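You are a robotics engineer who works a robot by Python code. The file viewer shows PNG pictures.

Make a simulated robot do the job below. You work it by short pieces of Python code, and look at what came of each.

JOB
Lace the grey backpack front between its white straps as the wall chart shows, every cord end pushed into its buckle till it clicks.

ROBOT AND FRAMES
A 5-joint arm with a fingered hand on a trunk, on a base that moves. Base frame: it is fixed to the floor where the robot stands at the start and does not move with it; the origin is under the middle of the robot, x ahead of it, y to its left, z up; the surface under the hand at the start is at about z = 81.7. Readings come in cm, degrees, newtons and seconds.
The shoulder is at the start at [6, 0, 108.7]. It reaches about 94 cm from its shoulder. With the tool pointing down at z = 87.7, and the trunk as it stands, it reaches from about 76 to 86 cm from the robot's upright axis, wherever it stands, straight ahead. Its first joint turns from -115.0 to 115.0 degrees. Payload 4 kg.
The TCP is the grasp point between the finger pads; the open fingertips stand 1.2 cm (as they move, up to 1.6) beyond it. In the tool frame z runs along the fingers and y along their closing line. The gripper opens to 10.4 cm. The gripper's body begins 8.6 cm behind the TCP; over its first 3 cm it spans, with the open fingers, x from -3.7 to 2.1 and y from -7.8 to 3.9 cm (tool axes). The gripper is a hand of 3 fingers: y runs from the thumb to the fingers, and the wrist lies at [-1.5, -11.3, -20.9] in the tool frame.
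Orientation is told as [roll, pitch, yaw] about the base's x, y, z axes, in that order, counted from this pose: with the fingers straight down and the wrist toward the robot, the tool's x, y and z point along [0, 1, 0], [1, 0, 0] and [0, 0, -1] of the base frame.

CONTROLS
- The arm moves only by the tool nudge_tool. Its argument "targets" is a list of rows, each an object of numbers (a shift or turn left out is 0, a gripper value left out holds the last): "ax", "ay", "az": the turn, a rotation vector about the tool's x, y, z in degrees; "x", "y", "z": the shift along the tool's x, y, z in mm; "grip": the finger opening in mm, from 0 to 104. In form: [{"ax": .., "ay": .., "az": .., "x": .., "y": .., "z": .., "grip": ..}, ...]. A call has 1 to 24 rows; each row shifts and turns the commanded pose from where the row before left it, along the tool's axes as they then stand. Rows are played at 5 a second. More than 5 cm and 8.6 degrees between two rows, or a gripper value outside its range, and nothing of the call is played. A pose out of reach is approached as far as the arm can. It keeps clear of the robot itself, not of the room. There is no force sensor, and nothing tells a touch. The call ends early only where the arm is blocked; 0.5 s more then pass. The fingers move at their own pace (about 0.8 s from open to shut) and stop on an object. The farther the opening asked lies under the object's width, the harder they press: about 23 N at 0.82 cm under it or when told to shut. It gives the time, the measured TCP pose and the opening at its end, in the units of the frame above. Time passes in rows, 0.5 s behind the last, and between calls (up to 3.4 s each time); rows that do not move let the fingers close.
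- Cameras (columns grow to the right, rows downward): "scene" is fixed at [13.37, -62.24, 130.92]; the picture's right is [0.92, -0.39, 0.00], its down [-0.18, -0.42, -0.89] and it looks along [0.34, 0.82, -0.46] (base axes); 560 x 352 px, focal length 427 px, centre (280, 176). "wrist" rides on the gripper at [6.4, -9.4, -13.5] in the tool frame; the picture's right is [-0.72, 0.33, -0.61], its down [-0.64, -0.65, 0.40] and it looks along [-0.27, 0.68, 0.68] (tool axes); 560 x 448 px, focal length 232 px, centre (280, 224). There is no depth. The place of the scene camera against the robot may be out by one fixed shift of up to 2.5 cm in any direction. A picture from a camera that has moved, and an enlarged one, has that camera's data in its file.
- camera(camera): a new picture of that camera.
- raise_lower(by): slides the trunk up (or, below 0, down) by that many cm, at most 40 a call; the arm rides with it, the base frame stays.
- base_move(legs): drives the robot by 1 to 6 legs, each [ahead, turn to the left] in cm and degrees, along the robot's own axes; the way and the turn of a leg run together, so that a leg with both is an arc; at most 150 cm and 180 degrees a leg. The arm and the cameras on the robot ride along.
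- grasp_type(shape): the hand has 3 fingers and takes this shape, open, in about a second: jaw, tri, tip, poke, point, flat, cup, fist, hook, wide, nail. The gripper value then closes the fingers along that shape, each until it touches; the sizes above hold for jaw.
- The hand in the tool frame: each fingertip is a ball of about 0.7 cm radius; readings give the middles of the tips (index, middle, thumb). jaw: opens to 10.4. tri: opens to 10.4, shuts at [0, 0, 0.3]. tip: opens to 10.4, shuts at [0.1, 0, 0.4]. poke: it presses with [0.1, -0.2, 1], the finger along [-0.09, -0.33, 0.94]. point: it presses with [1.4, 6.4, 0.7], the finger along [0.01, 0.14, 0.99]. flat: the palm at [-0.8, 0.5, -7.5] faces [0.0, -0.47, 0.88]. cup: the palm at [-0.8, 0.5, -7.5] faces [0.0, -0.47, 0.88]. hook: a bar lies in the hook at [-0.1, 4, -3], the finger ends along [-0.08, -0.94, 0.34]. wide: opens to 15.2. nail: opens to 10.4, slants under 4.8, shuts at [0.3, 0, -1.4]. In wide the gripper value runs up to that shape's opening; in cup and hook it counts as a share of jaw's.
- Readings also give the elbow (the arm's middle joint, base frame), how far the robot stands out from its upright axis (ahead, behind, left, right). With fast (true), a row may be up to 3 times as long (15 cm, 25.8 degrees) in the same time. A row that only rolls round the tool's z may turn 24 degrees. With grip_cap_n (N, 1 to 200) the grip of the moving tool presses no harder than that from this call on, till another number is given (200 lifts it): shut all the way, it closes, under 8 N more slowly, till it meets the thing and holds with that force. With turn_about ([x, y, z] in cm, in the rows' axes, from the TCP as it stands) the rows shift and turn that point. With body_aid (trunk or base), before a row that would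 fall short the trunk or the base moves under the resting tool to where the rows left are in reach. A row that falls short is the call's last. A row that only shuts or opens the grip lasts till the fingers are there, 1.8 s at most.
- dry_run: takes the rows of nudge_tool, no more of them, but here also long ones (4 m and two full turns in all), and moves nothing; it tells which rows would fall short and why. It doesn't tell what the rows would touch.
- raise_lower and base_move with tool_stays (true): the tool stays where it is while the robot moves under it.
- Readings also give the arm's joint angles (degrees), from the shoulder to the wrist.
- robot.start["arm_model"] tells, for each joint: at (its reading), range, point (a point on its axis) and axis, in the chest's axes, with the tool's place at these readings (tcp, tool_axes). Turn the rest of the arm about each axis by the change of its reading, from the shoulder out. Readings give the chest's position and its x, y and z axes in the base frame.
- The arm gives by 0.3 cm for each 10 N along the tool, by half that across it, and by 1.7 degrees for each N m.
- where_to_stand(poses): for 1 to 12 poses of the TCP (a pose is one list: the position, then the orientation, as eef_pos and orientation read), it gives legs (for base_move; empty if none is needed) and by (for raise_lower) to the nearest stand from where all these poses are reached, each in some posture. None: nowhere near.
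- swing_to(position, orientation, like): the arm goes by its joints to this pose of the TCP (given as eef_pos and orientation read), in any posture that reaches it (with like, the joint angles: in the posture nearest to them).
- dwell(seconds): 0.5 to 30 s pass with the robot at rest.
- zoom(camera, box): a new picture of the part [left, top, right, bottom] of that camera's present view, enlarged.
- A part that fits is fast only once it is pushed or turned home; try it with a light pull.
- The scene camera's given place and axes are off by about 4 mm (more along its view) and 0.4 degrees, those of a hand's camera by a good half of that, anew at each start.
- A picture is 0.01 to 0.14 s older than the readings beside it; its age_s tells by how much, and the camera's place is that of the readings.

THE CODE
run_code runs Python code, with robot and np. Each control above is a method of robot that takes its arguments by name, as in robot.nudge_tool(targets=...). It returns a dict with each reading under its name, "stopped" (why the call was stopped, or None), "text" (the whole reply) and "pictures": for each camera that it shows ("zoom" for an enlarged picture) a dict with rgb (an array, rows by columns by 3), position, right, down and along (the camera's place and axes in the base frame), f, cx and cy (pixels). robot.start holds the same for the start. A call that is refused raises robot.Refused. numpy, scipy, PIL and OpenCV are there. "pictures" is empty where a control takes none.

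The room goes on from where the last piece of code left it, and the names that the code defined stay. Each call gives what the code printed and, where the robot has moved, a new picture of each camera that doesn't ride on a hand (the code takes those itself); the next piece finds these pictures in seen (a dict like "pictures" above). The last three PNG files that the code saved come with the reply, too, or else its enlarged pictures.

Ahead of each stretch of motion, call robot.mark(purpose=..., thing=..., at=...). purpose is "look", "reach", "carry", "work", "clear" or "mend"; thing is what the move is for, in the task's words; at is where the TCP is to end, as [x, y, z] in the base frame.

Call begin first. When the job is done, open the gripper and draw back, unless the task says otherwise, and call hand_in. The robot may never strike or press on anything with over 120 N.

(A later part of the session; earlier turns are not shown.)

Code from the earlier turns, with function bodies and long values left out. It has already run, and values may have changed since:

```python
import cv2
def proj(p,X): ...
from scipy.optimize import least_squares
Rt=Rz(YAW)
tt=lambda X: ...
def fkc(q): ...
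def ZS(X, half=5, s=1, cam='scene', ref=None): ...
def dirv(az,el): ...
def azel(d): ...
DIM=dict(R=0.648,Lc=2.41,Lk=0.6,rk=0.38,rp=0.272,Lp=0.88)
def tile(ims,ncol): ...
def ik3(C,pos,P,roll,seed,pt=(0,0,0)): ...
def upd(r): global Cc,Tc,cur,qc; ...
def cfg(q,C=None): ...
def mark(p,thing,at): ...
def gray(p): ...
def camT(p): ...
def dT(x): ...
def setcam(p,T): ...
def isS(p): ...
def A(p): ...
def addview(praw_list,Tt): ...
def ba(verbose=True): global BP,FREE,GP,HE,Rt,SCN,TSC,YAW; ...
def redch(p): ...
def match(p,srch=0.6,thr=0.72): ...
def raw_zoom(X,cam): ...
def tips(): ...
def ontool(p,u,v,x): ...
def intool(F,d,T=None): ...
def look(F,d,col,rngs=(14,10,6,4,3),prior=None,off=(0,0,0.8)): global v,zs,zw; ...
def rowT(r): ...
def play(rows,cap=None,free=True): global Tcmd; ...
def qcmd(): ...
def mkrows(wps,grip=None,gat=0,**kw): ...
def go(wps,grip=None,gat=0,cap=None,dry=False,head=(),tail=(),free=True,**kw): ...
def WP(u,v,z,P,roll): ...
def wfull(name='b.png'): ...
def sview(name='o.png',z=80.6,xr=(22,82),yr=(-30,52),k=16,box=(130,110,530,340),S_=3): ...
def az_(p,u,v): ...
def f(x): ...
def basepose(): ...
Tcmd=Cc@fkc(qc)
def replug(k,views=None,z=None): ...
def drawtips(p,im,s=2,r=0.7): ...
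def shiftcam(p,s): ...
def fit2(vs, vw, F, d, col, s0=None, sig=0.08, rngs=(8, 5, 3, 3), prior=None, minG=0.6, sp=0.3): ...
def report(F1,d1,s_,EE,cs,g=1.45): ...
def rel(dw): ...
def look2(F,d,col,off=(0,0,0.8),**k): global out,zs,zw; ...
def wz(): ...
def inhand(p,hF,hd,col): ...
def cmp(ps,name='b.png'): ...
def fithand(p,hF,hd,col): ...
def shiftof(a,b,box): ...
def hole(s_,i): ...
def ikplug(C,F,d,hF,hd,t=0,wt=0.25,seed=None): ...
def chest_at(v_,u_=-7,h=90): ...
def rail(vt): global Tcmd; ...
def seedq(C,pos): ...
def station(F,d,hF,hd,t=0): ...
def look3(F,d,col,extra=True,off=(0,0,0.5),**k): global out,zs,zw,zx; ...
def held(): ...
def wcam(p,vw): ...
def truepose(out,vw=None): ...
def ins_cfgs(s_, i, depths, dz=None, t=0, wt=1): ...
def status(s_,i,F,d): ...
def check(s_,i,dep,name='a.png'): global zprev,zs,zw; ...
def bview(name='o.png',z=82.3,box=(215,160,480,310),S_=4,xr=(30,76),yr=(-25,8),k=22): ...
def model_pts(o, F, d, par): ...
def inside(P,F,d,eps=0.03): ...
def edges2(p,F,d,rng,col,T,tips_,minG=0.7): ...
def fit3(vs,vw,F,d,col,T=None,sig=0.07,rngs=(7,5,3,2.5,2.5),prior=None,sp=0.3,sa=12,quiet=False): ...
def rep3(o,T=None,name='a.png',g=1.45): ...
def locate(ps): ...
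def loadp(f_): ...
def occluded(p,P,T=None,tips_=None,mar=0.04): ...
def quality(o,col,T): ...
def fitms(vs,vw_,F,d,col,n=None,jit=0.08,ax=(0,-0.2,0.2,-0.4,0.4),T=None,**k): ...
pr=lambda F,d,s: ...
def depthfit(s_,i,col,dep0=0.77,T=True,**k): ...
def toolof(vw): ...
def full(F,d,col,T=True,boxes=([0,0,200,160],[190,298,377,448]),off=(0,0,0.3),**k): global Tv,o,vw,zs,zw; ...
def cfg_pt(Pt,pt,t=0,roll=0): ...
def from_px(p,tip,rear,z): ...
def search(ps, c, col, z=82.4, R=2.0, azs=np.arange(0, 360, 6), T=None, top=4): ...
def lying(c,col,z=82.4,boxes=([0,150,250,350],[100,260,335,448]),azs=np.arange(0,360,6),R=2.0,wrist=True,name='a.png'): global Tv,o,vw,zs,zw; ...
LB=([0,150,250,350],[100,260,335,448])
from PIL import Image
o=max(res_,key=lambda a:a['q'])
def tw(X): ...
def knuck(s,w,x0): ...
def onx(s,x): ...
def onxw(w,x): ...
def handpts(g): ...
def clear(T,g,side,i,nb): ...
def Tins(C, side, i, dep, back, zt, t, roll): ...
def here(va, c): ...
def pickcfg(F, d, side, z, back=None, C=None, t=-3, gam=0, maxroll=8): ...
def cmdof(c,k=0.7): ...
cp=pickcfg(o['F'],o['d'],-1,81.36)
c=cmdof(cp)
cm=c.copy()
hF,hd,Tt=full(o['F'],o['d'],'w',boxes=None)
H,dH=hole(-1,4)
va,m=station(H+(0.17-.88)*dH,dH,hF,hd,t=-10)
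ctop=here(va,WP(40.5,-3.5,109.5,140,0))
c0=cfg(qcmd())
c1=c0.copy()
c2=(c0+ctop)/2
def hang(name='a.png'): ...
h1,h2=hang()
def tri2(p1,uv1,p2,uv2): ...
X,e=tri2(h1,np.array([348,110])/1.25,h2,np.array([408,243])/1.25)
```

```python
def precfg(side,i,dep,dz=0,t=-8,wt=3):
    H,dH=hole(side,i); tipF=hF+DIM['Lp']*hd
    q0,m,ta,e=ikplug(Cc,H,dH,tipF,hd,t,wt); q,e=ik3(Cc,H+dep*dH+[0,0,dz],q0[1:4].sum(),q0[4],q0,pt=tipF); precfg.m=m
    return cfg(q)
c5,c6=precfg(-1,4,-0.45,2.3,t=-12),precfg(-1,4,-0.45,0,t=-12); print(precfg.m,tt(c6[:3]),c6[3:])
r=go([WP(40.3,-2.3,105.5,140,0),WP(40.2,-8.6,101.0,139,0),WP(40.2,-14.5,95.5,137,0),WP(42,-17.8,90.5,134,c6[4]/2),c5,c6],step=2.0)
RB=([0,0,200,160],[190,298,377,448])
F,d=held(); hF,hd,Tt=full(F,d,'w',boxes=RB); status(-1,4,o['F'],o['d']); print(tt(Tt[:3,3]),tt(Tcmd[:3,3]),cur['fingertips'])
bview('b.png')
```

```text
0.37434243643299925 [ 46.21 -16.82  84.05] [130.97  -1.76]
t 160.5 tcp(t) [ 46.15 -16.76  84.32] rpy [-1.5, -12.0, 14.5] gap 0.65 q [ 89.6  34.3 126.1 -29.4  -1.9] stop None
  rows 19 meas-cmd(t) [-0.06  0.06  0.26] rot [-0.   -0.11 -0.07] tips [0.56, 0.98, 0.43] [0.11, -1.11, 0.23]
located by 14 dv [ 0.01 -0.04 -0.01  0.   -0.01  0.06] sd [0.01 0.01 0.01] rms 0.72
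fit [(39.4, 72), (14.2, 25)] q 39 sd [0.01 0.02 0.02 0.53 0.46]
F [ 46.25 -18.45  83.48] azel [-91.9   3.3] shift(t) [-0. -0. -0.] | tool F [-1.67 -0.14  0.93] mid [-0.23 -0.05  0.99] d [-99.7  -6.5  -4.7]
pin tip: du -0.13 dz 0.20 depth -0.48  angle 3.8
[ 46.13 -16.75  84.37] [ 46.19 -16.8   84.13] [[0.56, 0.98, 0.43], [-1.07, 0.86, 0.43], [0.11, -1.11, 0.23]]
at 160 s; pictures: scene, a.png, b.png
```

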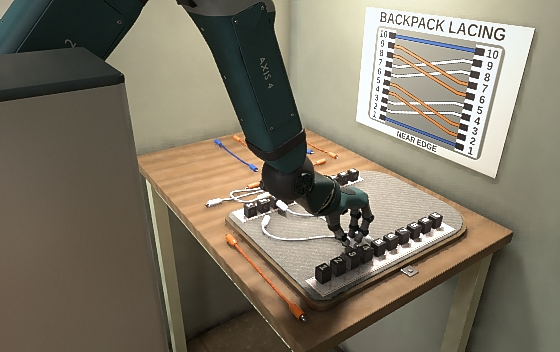

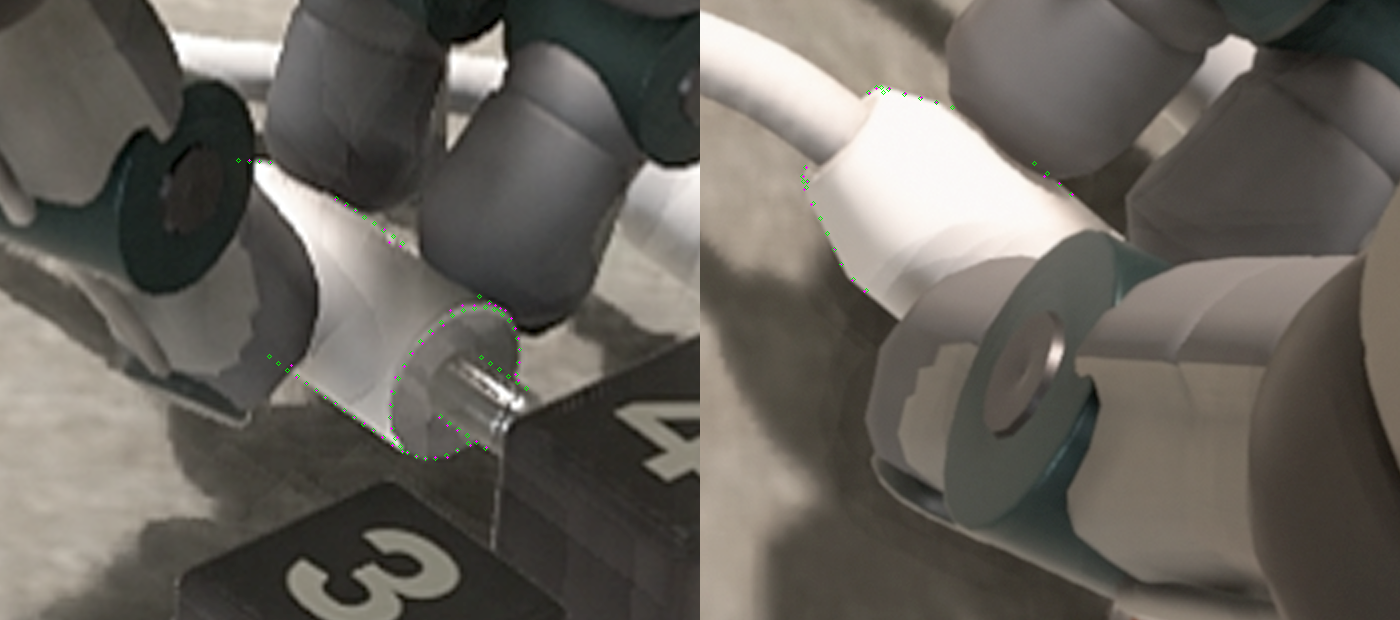

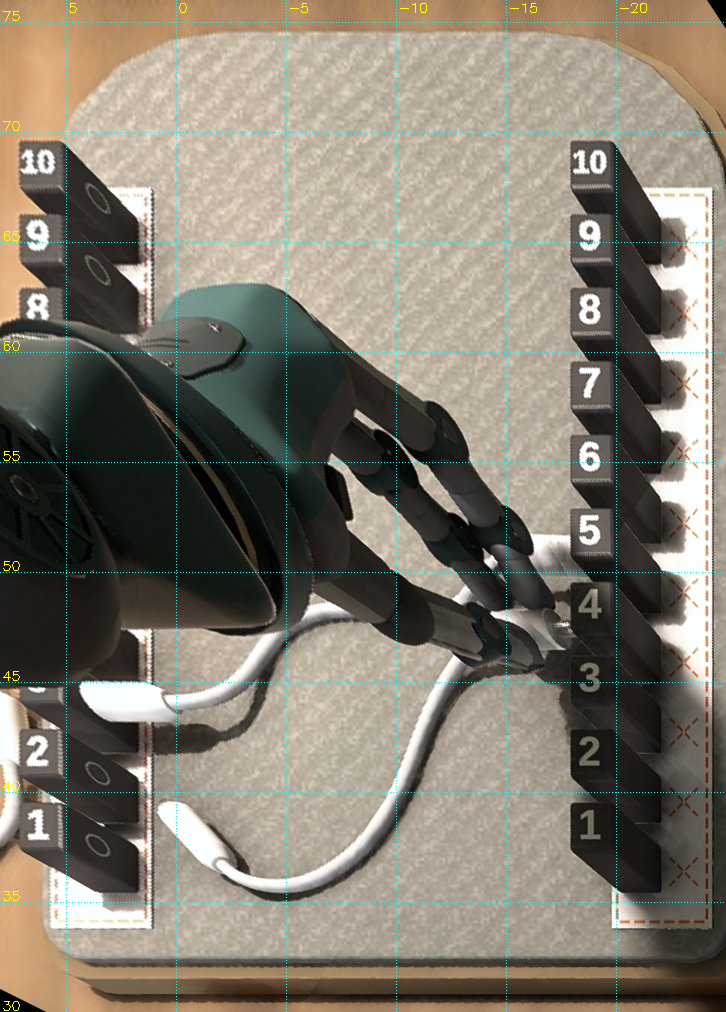

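```python
def tipe(side,i):
    H,dH=hole(side,i); e=tt(o['F']+DIM['Lp']*o['d']-H); return e[0]-0.02,e[1]*side,e[2]+0.02
def meas(side,i,col,F=None,d=None):
    global hF,hd,Tt
    if F is None: F,d=Tc[:3,:3]@hF+Tc[:3,3],Tc[:3,:3]@hd
    hF,hd,Tt=full(F,d,col,boxes=RB if side<0 else LB); status(side,i,o['F'],o['d']); print('  true-cmd',tt(Tt[:3,3]-Tcmd[:3,3]),cur['fingertips'])
du,dep,dz=tipe(-1,4)
mark('work','white cord end into buckle R4',rel(Rt@[0,-1.3,-0.4]))
r=go([rel(Rt@[-du*0.9,-(-0.14-dep),-0.12])],step=0.25,ease=False,free=False)
meas(-1,4,'w')
```

```text
t 161.2 tcp(t) [ 46.14 -17.23  84.15] rpy [-1.3, -12.0, 13.9] gap 0.65 q [ 90.   34.8 125.6 -29.4  -1.8] stop None
  rows 2 meas-cmd(t) [-0.19 -0.08  0.14] rot [0.01 0.04 0.19] tips [0.56, 0.98, 0.43] [0.11, -1.11, 0.23]
located by 14 dv [-0.01 -0.04 -0.    0.07 -0.03  0.  ] sd [0.01 0.01 0.01] rms 0.67
fit [(25.1, 53), (13.1, 25)] q 27 sd [0.01 0.02 0.02 0.73 0.56]
F [ 46.47 -18.81  83.26] azel [-92.    2.8] shift(t) [ 0. -0. -0.] | tool F [-1.67 -0.14  0.95] mid [-0.23 -0.05  1.  ] d [-99.7  -6.1  -3.8]
pin tip: du 0.08 dz -0.03 depth -0.11  angle 3.5
  true-cmd [0.02 0.03 0.16] [[0.56, 0.98, 0.43], [-1.07, 0.86, 0.43], [0.11, -1.11, 0.23]]
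at 161 s; pictures: scene, a.png
```

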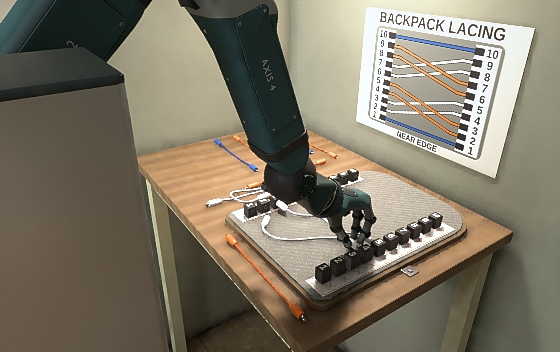

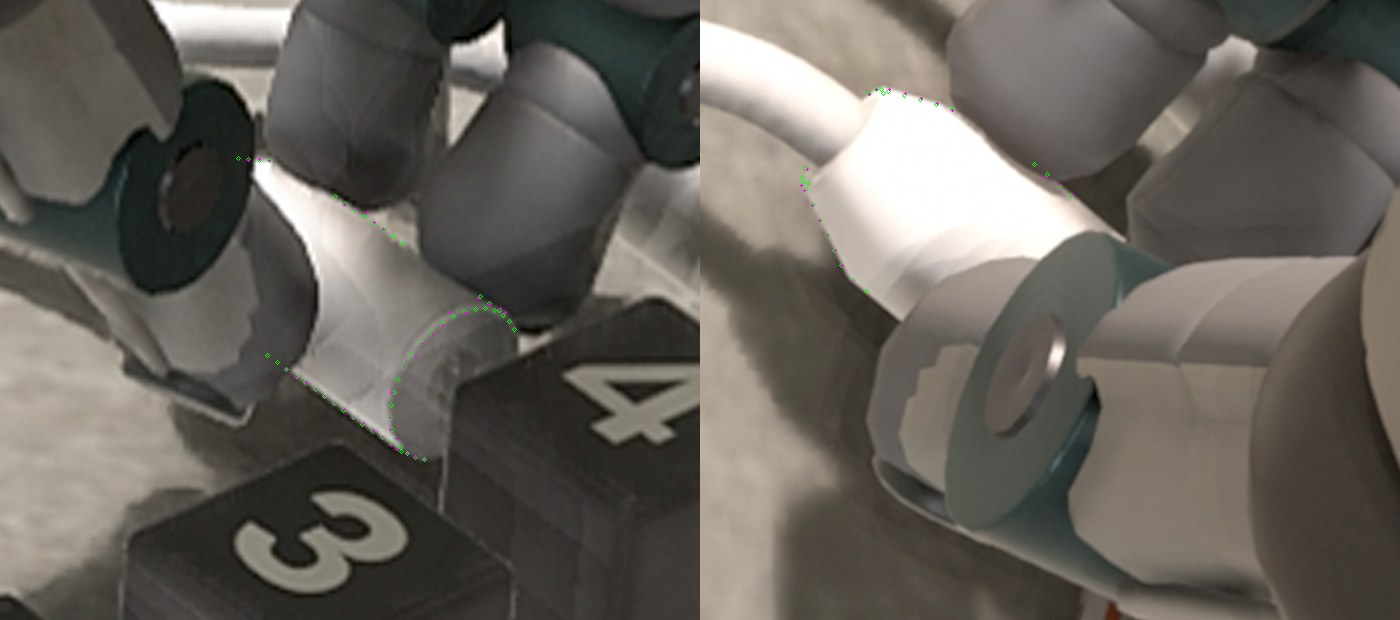

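```python
r=go([rel(Rt@[-0.05,-0.33,0])],step=0.2,ease=False,free=False)
H,dH=hole(-1,4); meas(-1,4,'w',H+(0.17-.88)*dH,o['d'])
```

```text
t 162.1 tcp(t) [ 46.28 -17.48  83.99] rpy [-1.6, -12.0, 13.9] gap 0.02 q [ 90.3  34.8 125.6 -29.5  -2.1] stop None
  rows 2 meas-cmd(t) [ 0.    0.   -0.02] rot [-0.   -0.19 -0.15] tips [0.6, 0.62, 0.39] [0.05, -0.69, 0.32]
located by 13 dv [-0.02  0.14 -0.06  0.03 -0.03 -0.01] sd [0.01 0.01 0.02] rms 0.76
fit [(9.0, 37), (10.6, 40)] q 8 sd [0.02 0.03 0.02 0.82 0.87]
F [ 46.22 -18.5   83.21] azel [-86.9  -3.5] shift(t) [ 0. -0.  0.] | tool F [-1.03 -0.36  0.91] mid [ 0.41 -0.37  0.77] d [-99.6   0.6   9.1]
pin tip: du -0.08 dz -0.18 depth -0.42  angle 4.7
  true-cmd [0.08 0.04 0.12] [[0.6, 0.62, 0.39], [-1.13, 0.5, 0.38], [0.05, -0.69, 0.32]]
at 162 s; pictures: scene, a.png
```

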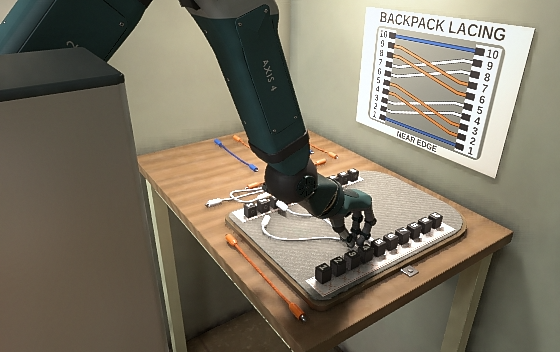

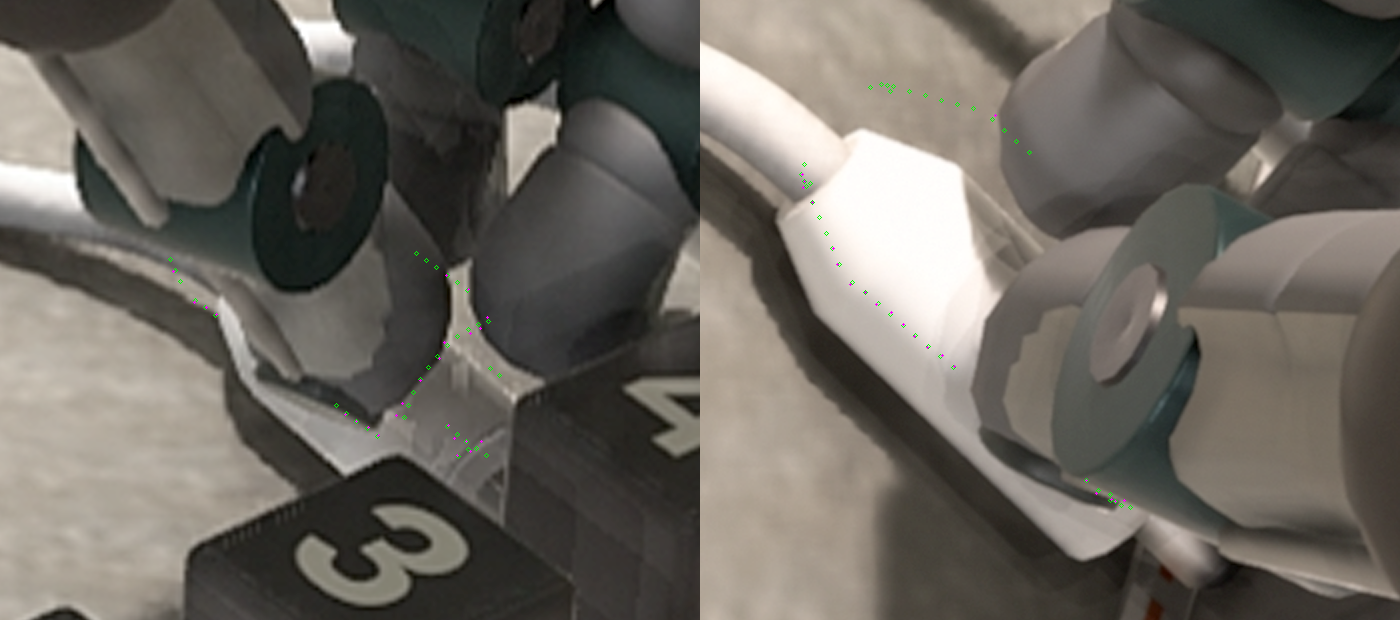

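```python
hF,hd,Tt=lying(Rt@np.array([46.3,-17.4,82.4]),'w',z=82.42,boxes=RB,azs=np.arange(-130,-50,5),R=1.2)
```

```text
located by 13 dv [-0.02  0.14 -0.06  0.03 -0.03 -0.01] sd [0.01 0.01 0.02] rms 0.76
fit [(11.8, 26), (44.3, 68)]
F [ 46.32 -18.84  82.43] azel [-95.7   0.7] shift(t) [ 0.   -0.01 -0.01] | tool F [-1.34 -0.44  1.68] mid [ 0.09 -0.25  1.7 ] d [-99.1 -13.   -1.1]
at 162 s; pictures: a.png
```

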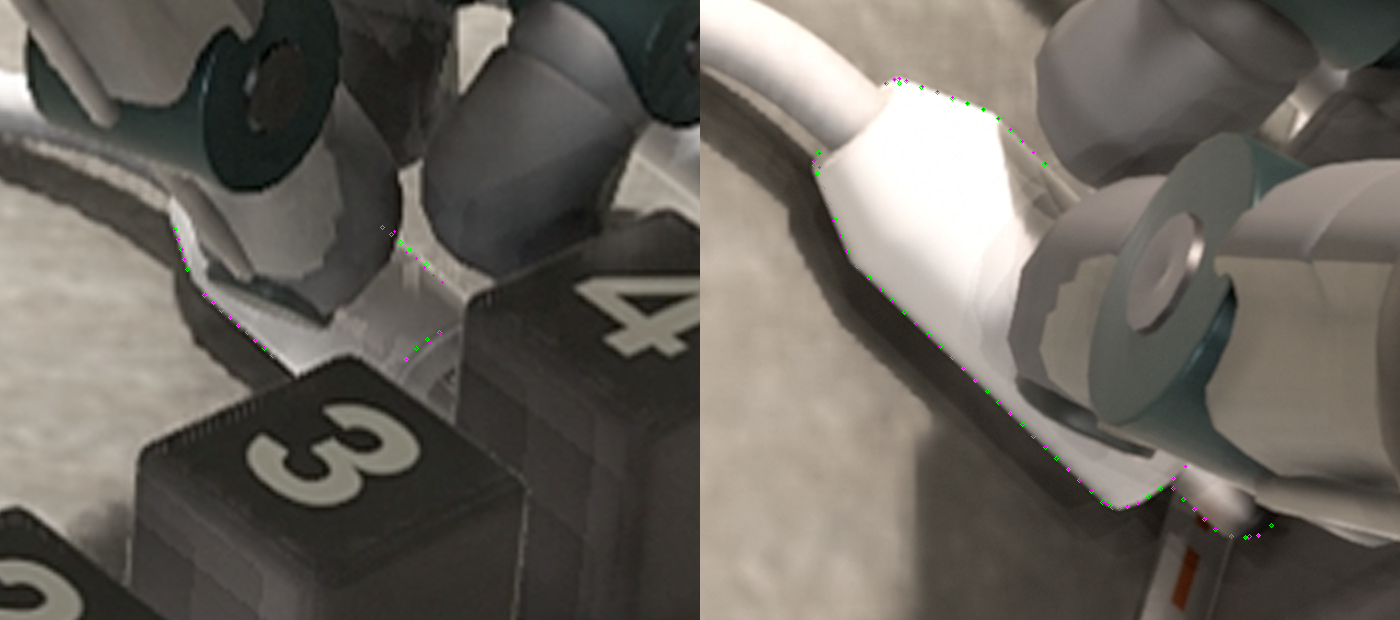

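```python
mark('mend','dropped white plug at R4',WP(45.3,-17.05,83.08,140,0))
cs=[cmdof(c) for c in (WP(46.3,-17.1,83.45,131,-1),WP(45.75,-17.05,83.3,135,-1),WP(45.3,-17.05,83.1,140,-1))]
r=go(cs,step=0.5,astep=4,head=[dict(grip=19)],free=False,cap=5)
hF,hd,Tt=lying(Rt@np.array([45.7,-17.4,82.4]),'w',z=82.42,boxes=RB,azs=np.arange(-120,-60,5),R=1.2); print(tt(Tt[:3,3]),tt(Tcmd[:3,3]),cur['fingertips'])
```

```text
t 164.6 tcp(t) [ 45.44 -17.06  83.37] rpy [-0.8, -3.4, 13.6] gap 1.81 q [ 89.9  34.4 122.  -16.9  -1.3] stop None
  rows 7 meas-cmd(t) [0.2  0.01 0.35] rot [-0.42 -0.15 -0.11] tips [0.54, 1.77, 0.38] [-0.04, -1.83, 0.29]
located by 11 dv [-0.05 -0.03 -0.14  0.    0.03 -0.05] sd [0.01 0.01 0.02] rms 0.71
fit [(24.6, 40), (27.1, 65)]
F [ 46.13 -18.86  82.38] azel [-94.5  -0.8] shift(t) [ 0.01 -0.02  0.  ] | tool F [-1.82  0.53  1.07] mid [-0.38  0.69  1.04] d [-99.4 -11.    2. ]
[ 45.49 -17.04  83.39] [ 45.24 -17.08  83.02] [[0.54, 1.77, 0.38], [-1.17, 1.61, 0.42], [-0.04, -1.83, 0.29]]
at 165 s; pictures: scene, a.png
```

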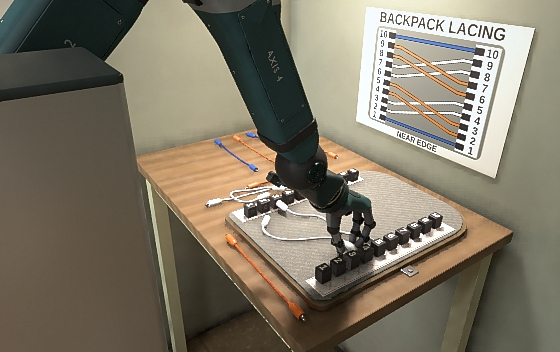

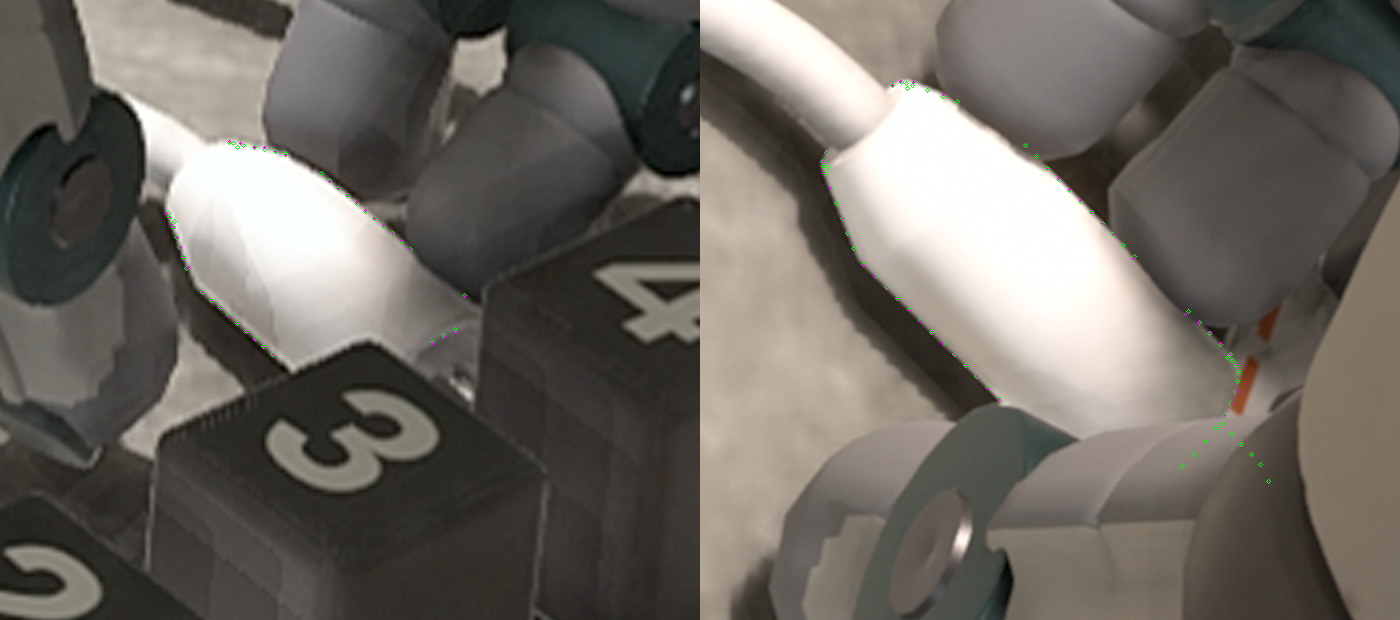

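```python
r=go([WP(45.6,-17.1,83.3,138,-1),WP(45.85,-17.1,83.05,136,-1)],step=0.35,astep=4,ease=False,free=False,cap=3,tail=[dict(grip=0)])
meas(-1,4,'w',o['F'],o['d']); print(tt(Tt[:3,3]))
```

```text
t 166.6 tcp(t) [ 46.01 -17.15  83.16] rpy [-0.9, -7.3, 13.5] gap 0.73 q [ 90.   35.3 123.3 -22.8  -1.3] stop None
  rows 4 meas-cmd(t) [ 0.16 -0.05  0.11] rot [-0.3  -0.19 -0.05] tips [0.53, 1.35, 0.43] [-0.07, -1.14, 0.3]
located by 13 dv [ 0.11  0.04 -0.04  0.01 -0.04  0.08] sd [0.01 0.01 0.02] rms 0.75
fit [(16.8, 35), (26.0, 39)] q 32 sd [0.02 0.01 0.02 0.57 0.53]
F [ 45.8  -18.76  82.65] azel [-102.3    6.6] shift(t) [0. 0. 0.] | tool F [-1.58 -0.34  0.61] mid [-0.18 -0.01  0.79] d [-96.6 -22.3 -12.8]
pin tip: du -0.74 dz -0.58 depth -0.18  angle 14.0
  true-cmd [ 0.17 -0.06  0.22] [[0.53, 1.35, 0.43], [-1.05, 1.09, 0.45], [-0.07, -1.14, 0.3]]
[ 46.02 -17.16  83.27]
at 167 s; pictures: scene, a.png
```

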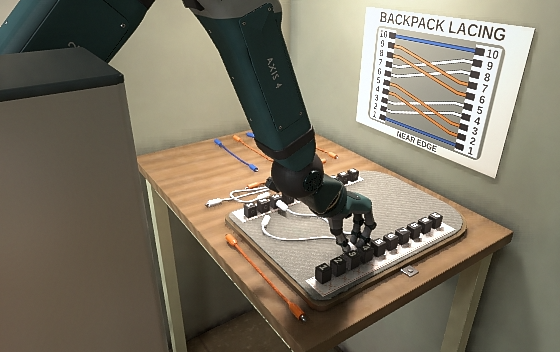

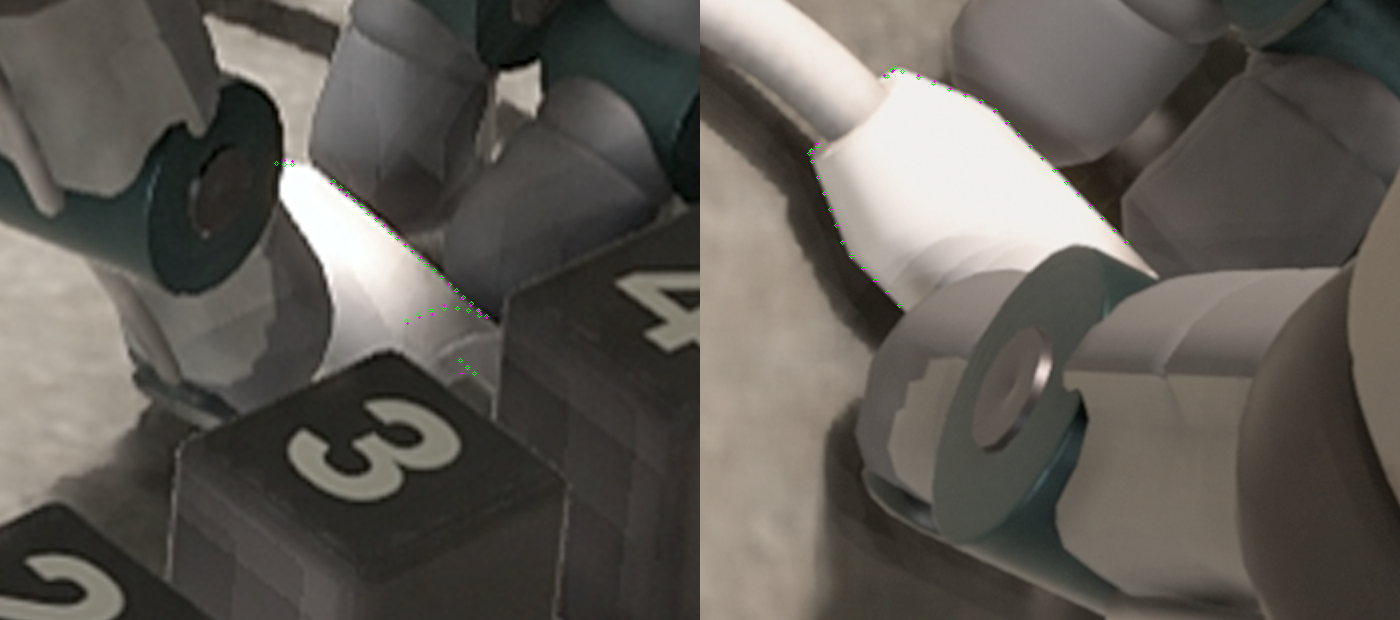

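```python
Pm=hF-1.5*hd
def at(u,v,z,t=-5,roll=0,pt=None):
    # TCP config with the tool point pt over (u,v); z is the TCP height
    c=cfg_pt([u,v,z],Pm if pt is None else pt,t,roll); c[2]=z; return c
c2,c3,c4=[cmdof(at(49.55,-17.95,z),0.5) for z in (85.95,85.35,84.92)]
c1=rel(Rt@[0,0.1,1.9]); c1b=c1*0.6+c2*0.4; c1b[2]=86.0
mark('mend','white plug, seat it in the grip',c4)
r=go([c1,c1b,c2,c3],step=1.2,free=False)
meas(-1,4,'w'); print(tt(Tt[:3,3]))
```

```text
t 168.4 tcp(t) [ 49.57 -17.93  85.29] rpy [0.0, -5.0, 11.7] gap 0.81 q [ 90.7  35.2 115.3 -12.7  -0.1] stop None
  rows 7 meas-cmd(t) [ 0.17 -0.15  0.05] rot [ 0.   -0.01  0.14] tips [0.66, 1.13, 0.37] [-0.02, -1.03, 0.33]
located by 13 dv [-0.   -0.1  -0.02  0.09 -0.02 -0.11] sd [0.01 0.01 0.02] rms 0.64
fit [(52.3, 86), (17.9, 30)] q 53 sd [0.01 0.02 0.02 0.65 0.65]
F [ 49.54 -19.39  84.65] azel [-97.5   6.4] shift(t) [ 0. -0. -0.] | tool F [-1.68 -0.13  0.81] mid [-0.25  0.04  0.99] d [-98.5 -11.9 -12.2]
pin tip: du 3.07 dz 1.42 depth 0.46  angle 9.9
  true-cmd [0.2  0.07 0.23] [[0.66, 1.13, 0.37], [-1.09, 1.05, 0.44], [-0.02, -1.03, 0.33]]
[ 49.6  -17.71  85.47]
at 168 s; pictures: scene, a.png
```

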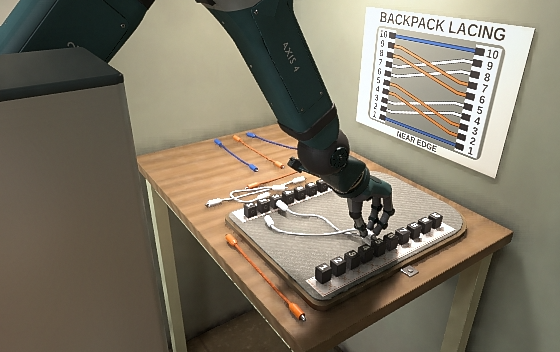

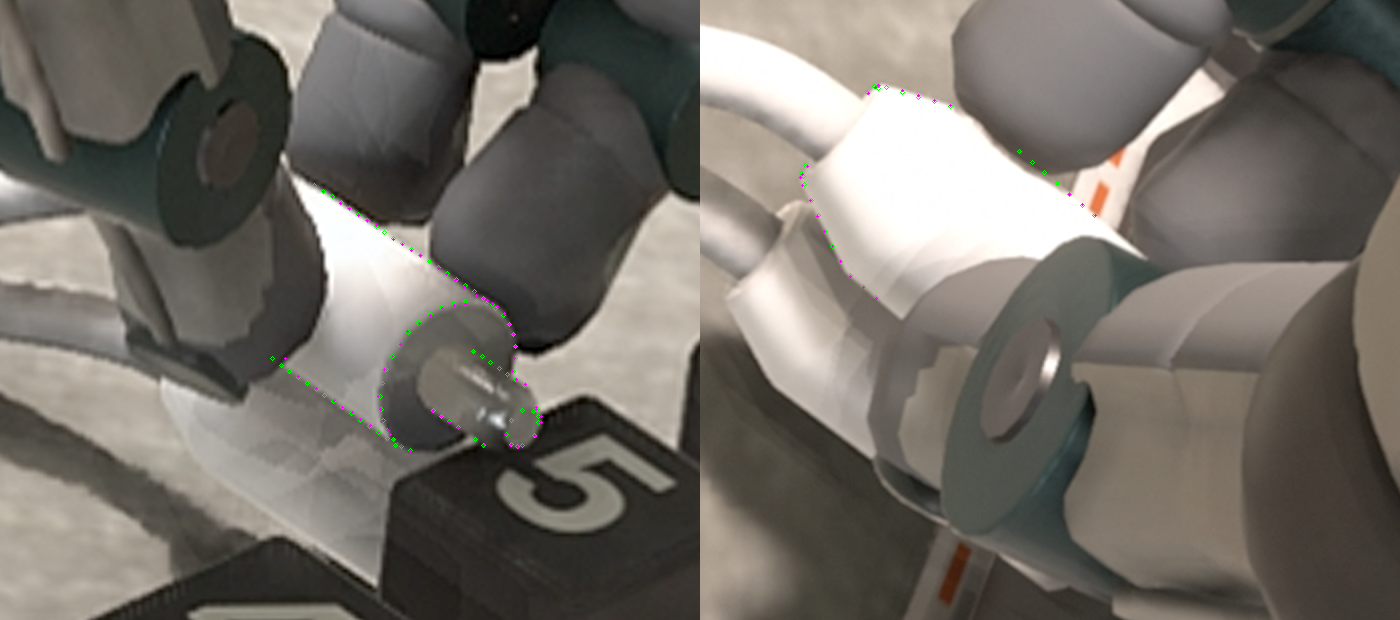

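```python
r=go([rel(Rt@[-0.12,-0.12,-0.52])],step=0.2,ease=False,free=False,grip=11.5,cap=5)
meas(-1,4,'w',Rt@np.array([49.45,-19.5,84.62]),Rt@dirv(-95,4)); print(tt(Tt[:3,3]))
```

```text
t 169.4 tcp(t) [ 49.43 -17.97  84.71] rpy [-0.1, -4.9, 11.7] gap 1.08 q [ 90.9  36.1 115.4 -13.6  -0.2] stop None
  rows 3 meas-cmd(t) [ 0.15 -0.07 -0.01] rot [ 0.1  -0.1   0.01] tips [0.62, 1.43, 0.44] [-0.05, -1.28, 0.27]
located by 13 dv [-0.03  0.08 -0.11 -0.01  0.01 -0.04] sd [0.01 0.01 0.02] rms 0.66
fit [(52.5, 85), (32.3, 54)] q 64 sd [0.01 0.02 0.02 0.51 0.55]
F [ 49.49 -19.39  84.65] azel [-94.5   7.3] shift(t) [ 0.   -0.01 -0.  ] | tool F [-1.53 -0.02  0.07] mid [-0.1   0.08  0.26] d [-98.9  -6.6 -13. ]
pin tip: du 3.06 dz 1.43 depth 0.46  angle 8.6
  true-cmd [ 0.22  0.04 -0.01] [[0.62, 1.43, 0.44], [-1.1, 1.18, 0.47], [-0.05, -1.28, 0.27]]
[ 49.5  -17.86  84.71]
at 169 s; pictures: scene, a.png
```

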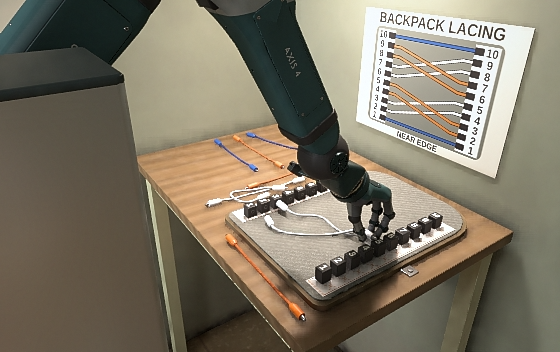

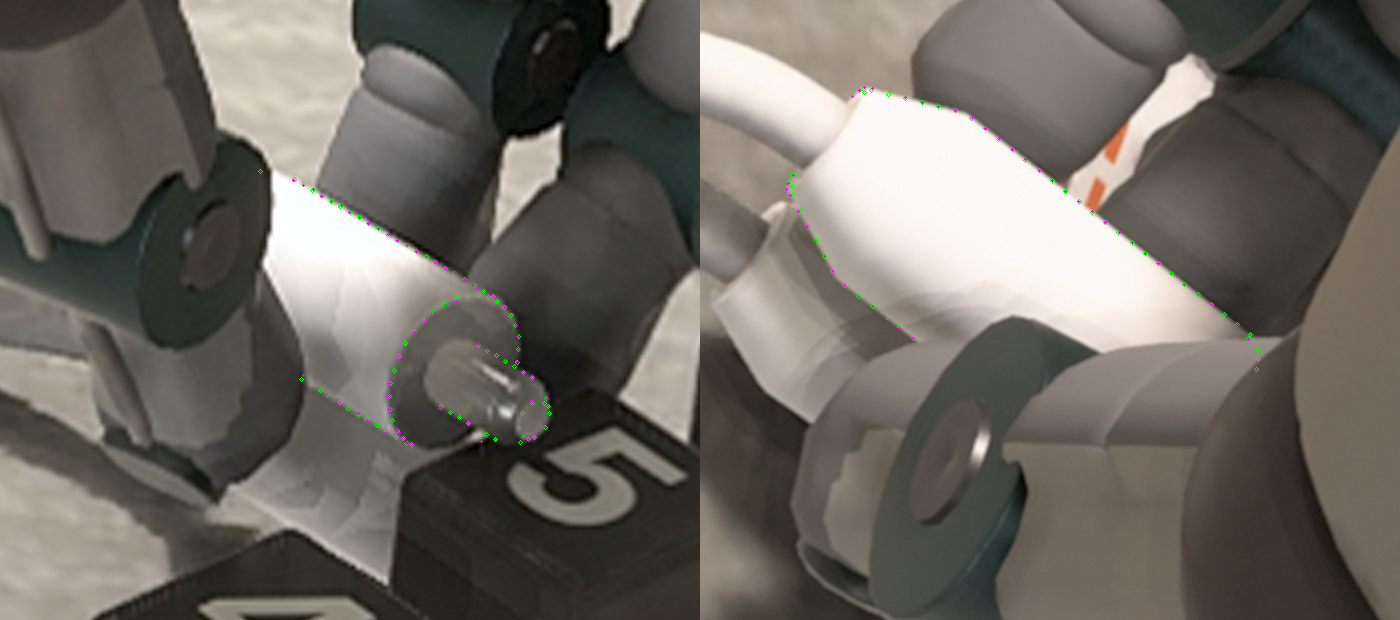

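```python
H,dH=hole(-1,4); tipF=hF+DIM['Lp']*hd
cs=[cmdof(cfg_pt(tt(H)+[0,dv,dz],tipF,t=-8,roll=-3),0.7) for dv,dz in((0.55,1.5),(0.3,0.0))]
mark('work','white cord end into buckle R4',cs[-1])
r=go([rel(Rt@[-0.1,0.3,0.9]),cs[0]+np.r_[Rt@[0.5,0,0.4],0,0],cs[1]],step=1.0,head=[dict(grip=0)],cap=3)
meas(-1,4,'w')
```

```text
t 171.3 tcp(t) [ 46.12 -17.25  83.41] rpy [-2.5, -8.2, 15.4] gap 1.05 q [ 89.8  35.5 123.4 -24.1  -3.4] stop None
  rows 8 meas-cmd(t) [-0.04 -0.12  0.2 ] rot [-0.26 -0.32 -0.22] tips [0.59, 1.18, 0.36] [0.0, -1.15, 0.3]
located by 12 dv [ 0.06  0.01 -0.18  0.05  0.07  0.14] sd [0.01 0.01 0.02] rms 0.89
fit [(43.4, 71), (31.0, 49)] q 56 sd [0.01 0.02 0.02 0.61 0.61]
F [ 46.29 -18.58  83.46] azel [-90.9  12.4] shift(t) [ 0. -0. -0.] | tool F [-1.52 -0.04 -0.02] mid [-0.09  0.02  0.24] d [-98.3  -4.4 -18.1]
pin tip: du -0.08 dz 0.32 depth -0.36  angle 12.4
  true-cmd [0.11 0.1  0.1 ] [[0.59, 1.18, 0.36], [-1.16, 1.16, 0.27], [0.0, -1.15, 0.3]]
at 171 s; pictures: scene, a.png
```

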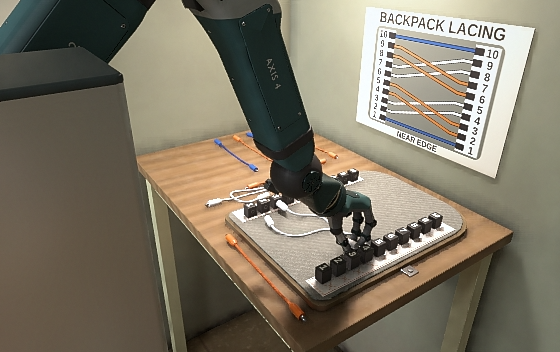

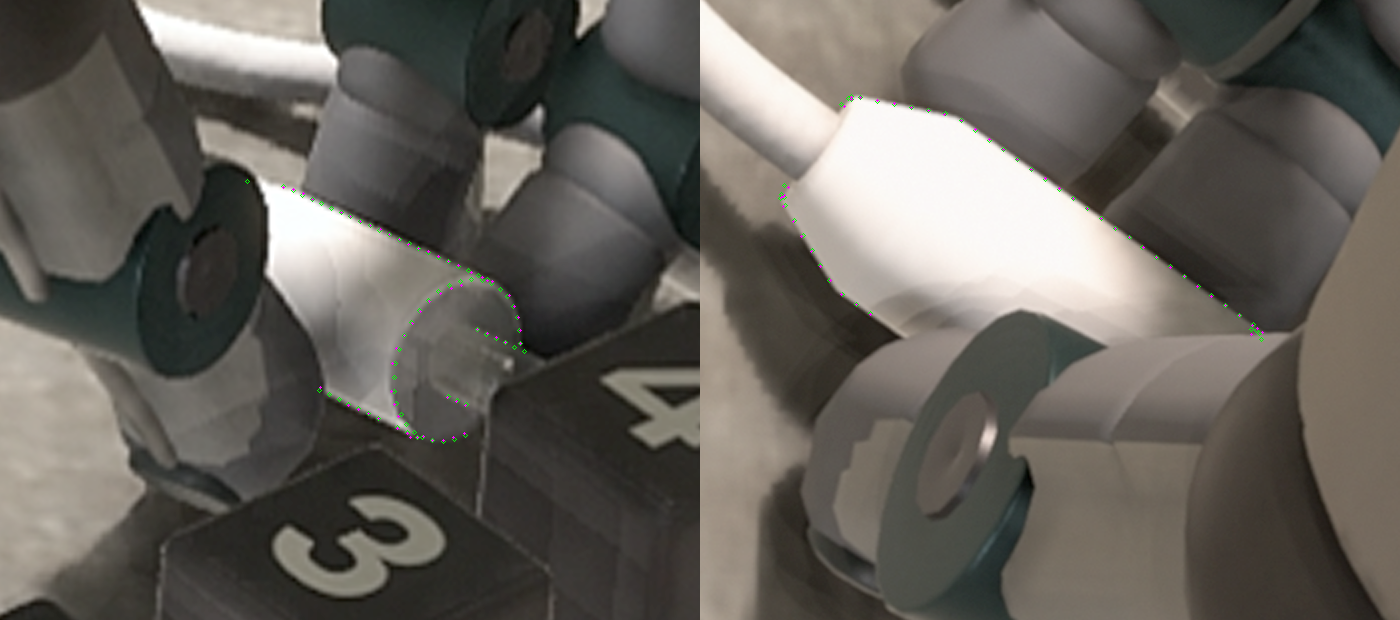

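```python
tipF=hF+DIM['Lp']*hd
def Tof(c,C=None):
    C=Cc if C is None else C; q,e=ik3(C,c[:3],c[3],c[4],qc); return C@fkc(q)
for t in (-8,-11,-14):
  for roll in (0,3,6):
    c=cfg_pt(tt(H)+[0,-0.1,0],tipF,t=t,roll=roll); T=Tof(c); S=handpts(1.17); zmin=((S[:,:3]@T[:3,:3].T+T[:3,3])[:,2]-S[:,3]).min()
    print(t,roll,np.round(azel(tt(T[:3,:3]@hd)),1),clear(T,1.17,-1,4,(1,)),'floor %.2f'%(zmin-81.75))
```

```text
-8 0 [-93.8  10. ] {'buckle': 0.06, 1: -0.01} floor 0.00
-8 3 [-96.    7.9] {'buckle': -0.09, 1: -0.02} floor 0.08
-8 6 [-98.3   5.8] {'buckle': -0.23, 1: -0.03} floor 0.16
-11 0 [-94.3   9.8] {'buckle': 0.06, 1: 0.09} floor -0.03
-11 3 [-96.4   7.5] {'buckle': -0.09, 1: 0.07} floor 0.04
-11 6 [-98.6   5.3] {'buckle': -0.21, 1: 0.06} floor 0.13
-14 0 [-94.8   9.5] {'buckle': 0.06, 1: 0.17} floor -0.07
-14 3 [-96.8   7.2] {'buckle': -0.07, 1: 0.15} floor 0.01
-14 6 [-98.9   4.9] {'buckle': -0.21, 1: 0.14} floor 0.10
at 171 s; pictures: none, as the robot has not moved
```

```python
cs=[cmdof(cfg_pt(tt(H)+[0.02,dv,0.03],tipF,t=-11,roll=0),0.8) for dv in(0.2,-0.12)]
r=go(cs,step=0.25,astep=2.5,ease=False,free=False)
meas(-1,4,'w')
```

```text
t 172.5 tcp(t) [ 46.44 -17.47  83.22] rpy [0.0, -11.5, 11.9] gap 0.9 q [ 90.6  36.3 124.7 -29.4   0. ] stop None
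  rows 4 meas-cmd(t) [0.04 0.15 0.11] rot [-0.49 -0.01  0.11] tips [0.59, 1.18, 0.36] [0.13, -1.28, 0.27]
located by 12 dv [ 0.09  0.08 -0.07 -0.05  0.01 -0.03] sd [0.01 0.01 0.02] rms 0.76
fit [(32.7, 49), (28.7, 48)] q 47 sd [0.01 0.02 0.02 0.36 0.29]
F [ 46.3  -18.95  83.29] azel [-98.9   9. ] shift(t) [ 0. -0. -0.] | tool F [-1.44 -0.23 -0.01] mid [-0.02 -0.06  0.26] d [-97.6 -12.1 -18.3]
pin tip: du -0.19 dz 0.11 depth 0.01  angle 12.7
  true-cmd [0.13 0.1  0.22] [[0.59, 1.18, 0.36], [-1.12, 0.86, 0.24], [0.13, -1.28, 0.27]]
at 172 s; pictures: scene, a.png
```

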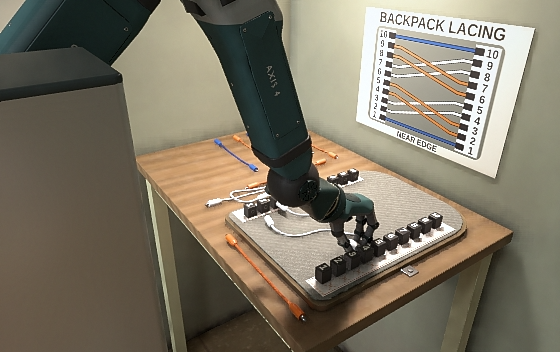

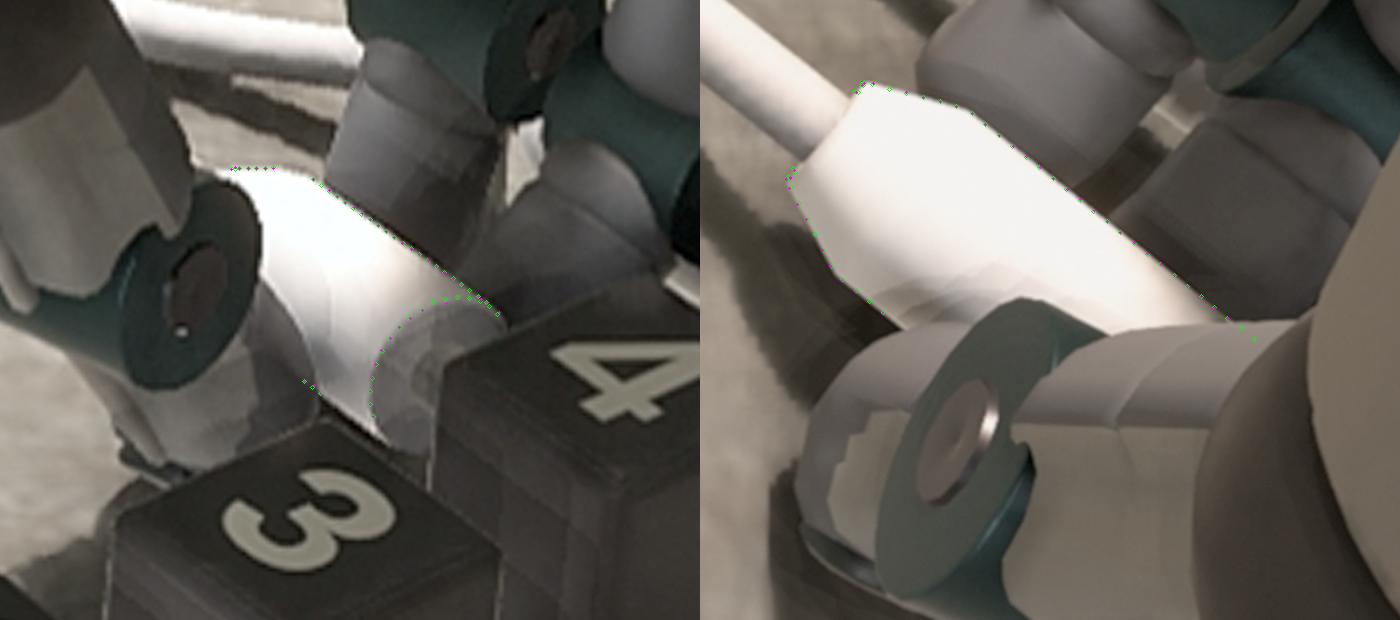

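```python
r=go([rel(Rt@[0,0.2,-0.05])],step=0.25,ease=False,free=False,grip=11,cap=5,tail=[{}])
meas(-1,4,'w'); print(tt(Tt[:3,3]))
```

```text
t 173.1 tcp(t) [ 46.47 -17.44  83.21] rpy [0.1, -11.5, 11.9] gap 1.01 q [ 90.5  36.4 124.6 -29.5   0.2] stop None
  rows 2 meas-cmd(t) [ 0.07 -0.06  0.15] rot [-0.49  0.14  0.25] tips [0.57, 1.34, 0.38] [0.12, -1.43, 0.25]
located by 12 dv [ 0.09  0.08 -0.07 -0.05  0.02 -0.02] sd [0.01 0.01 0.02] rms 0.76
fit [(34.0, 52), (35.8, 54)] q 54 sd [0.01 0.01 0.01 0.35 0.28]
F [ 46.25 -18.91  83.32] azel [-100.7   10. ] shift(t) [ 0. -0. -0.] | tool F [-1.43 -0.3  -0.06] mid [-0.02 -0.09  0.24] d [-96.7 -14.4 -20.9]
pin tip: du -0.27 dz 0.15 depth -0.04  angle 14.6
  true-cmd [ 0.16 -0.1   0.26] [[0.57, 1.34, 0.38], [-1.12, 0.86, 0.24], [0.12, -1.43, 0.25]]
[ 46.55 -17.49  83.32]
at 173 s; pictures: scene, a.png
```

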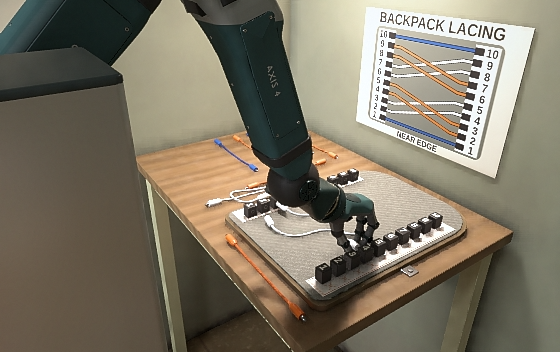

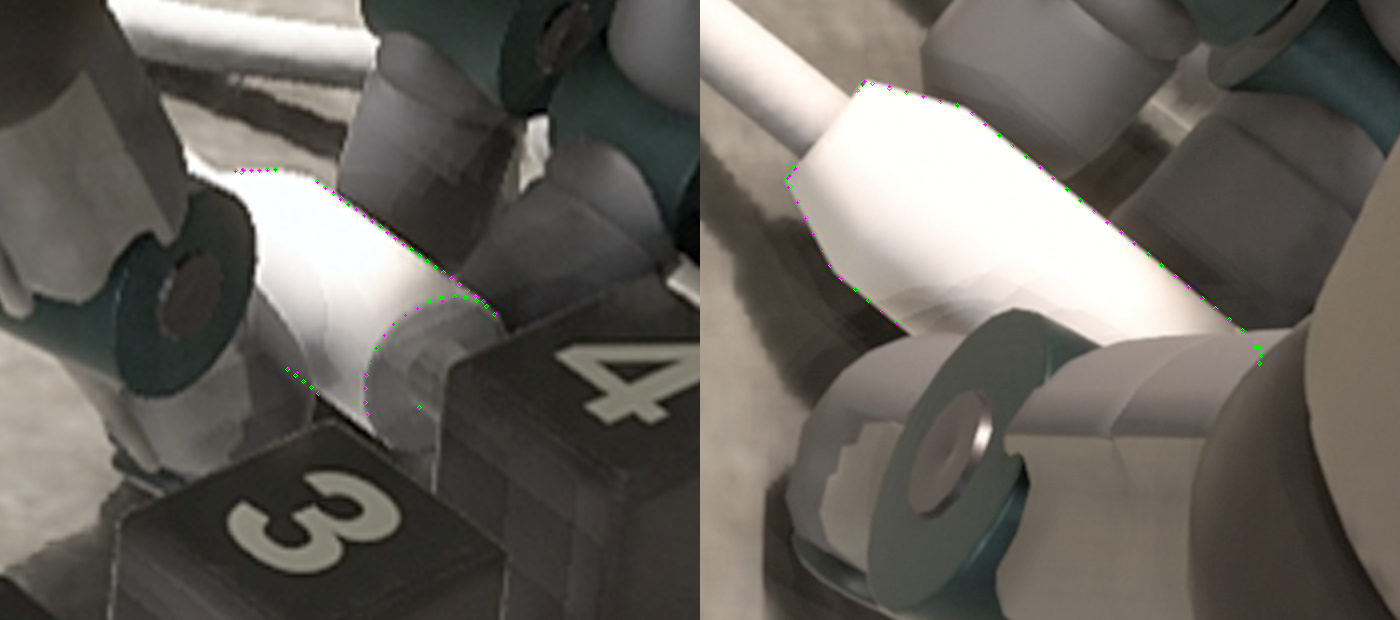

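```python
zs2=ZS(Tt[:3,3]+Rt@[1.5,-1,1.0]); p=A(zs2)
im=cv2.resize((255*(zs2['rgb']/255.)**0.55).astype(np.uint8),None,fx=3,fy=3,interpolation=cv2.INTER_CUBIC)
im0=im.copy()
S=handpts(1.05)
for s in S:
    X=Tt[:3,:3]@s[:3]+Tt[:3,3]; uv=proj(p,X)*3
    if s[0]<-0.55 and s[1]>0: cv2.circle(im,(int(uv[0]),int(uv[1])),max(2,int(s[3]*3*p['f']/np.linalg.norm(X-p['position']))),(0,255,0),1)
H5,_=hole(-1,5)
for s_ in (0.07,2.48):
    for a in range(0,360,15):
        uv=proj(p,H5+Rt@[.65*np.cos(np.radians(a)),s_,.65*np.sin(np.radians(a))])*3; cv2.circle(im,(int(uv[0]),int(uv[1])),2,(255,0,0),-1)
Image.fromarray(np.hstack([im0[100:900,450:1250],im[100:900,450:1250]])).save('a.png')
```

```text
at 173 s; pictures: a.png
```

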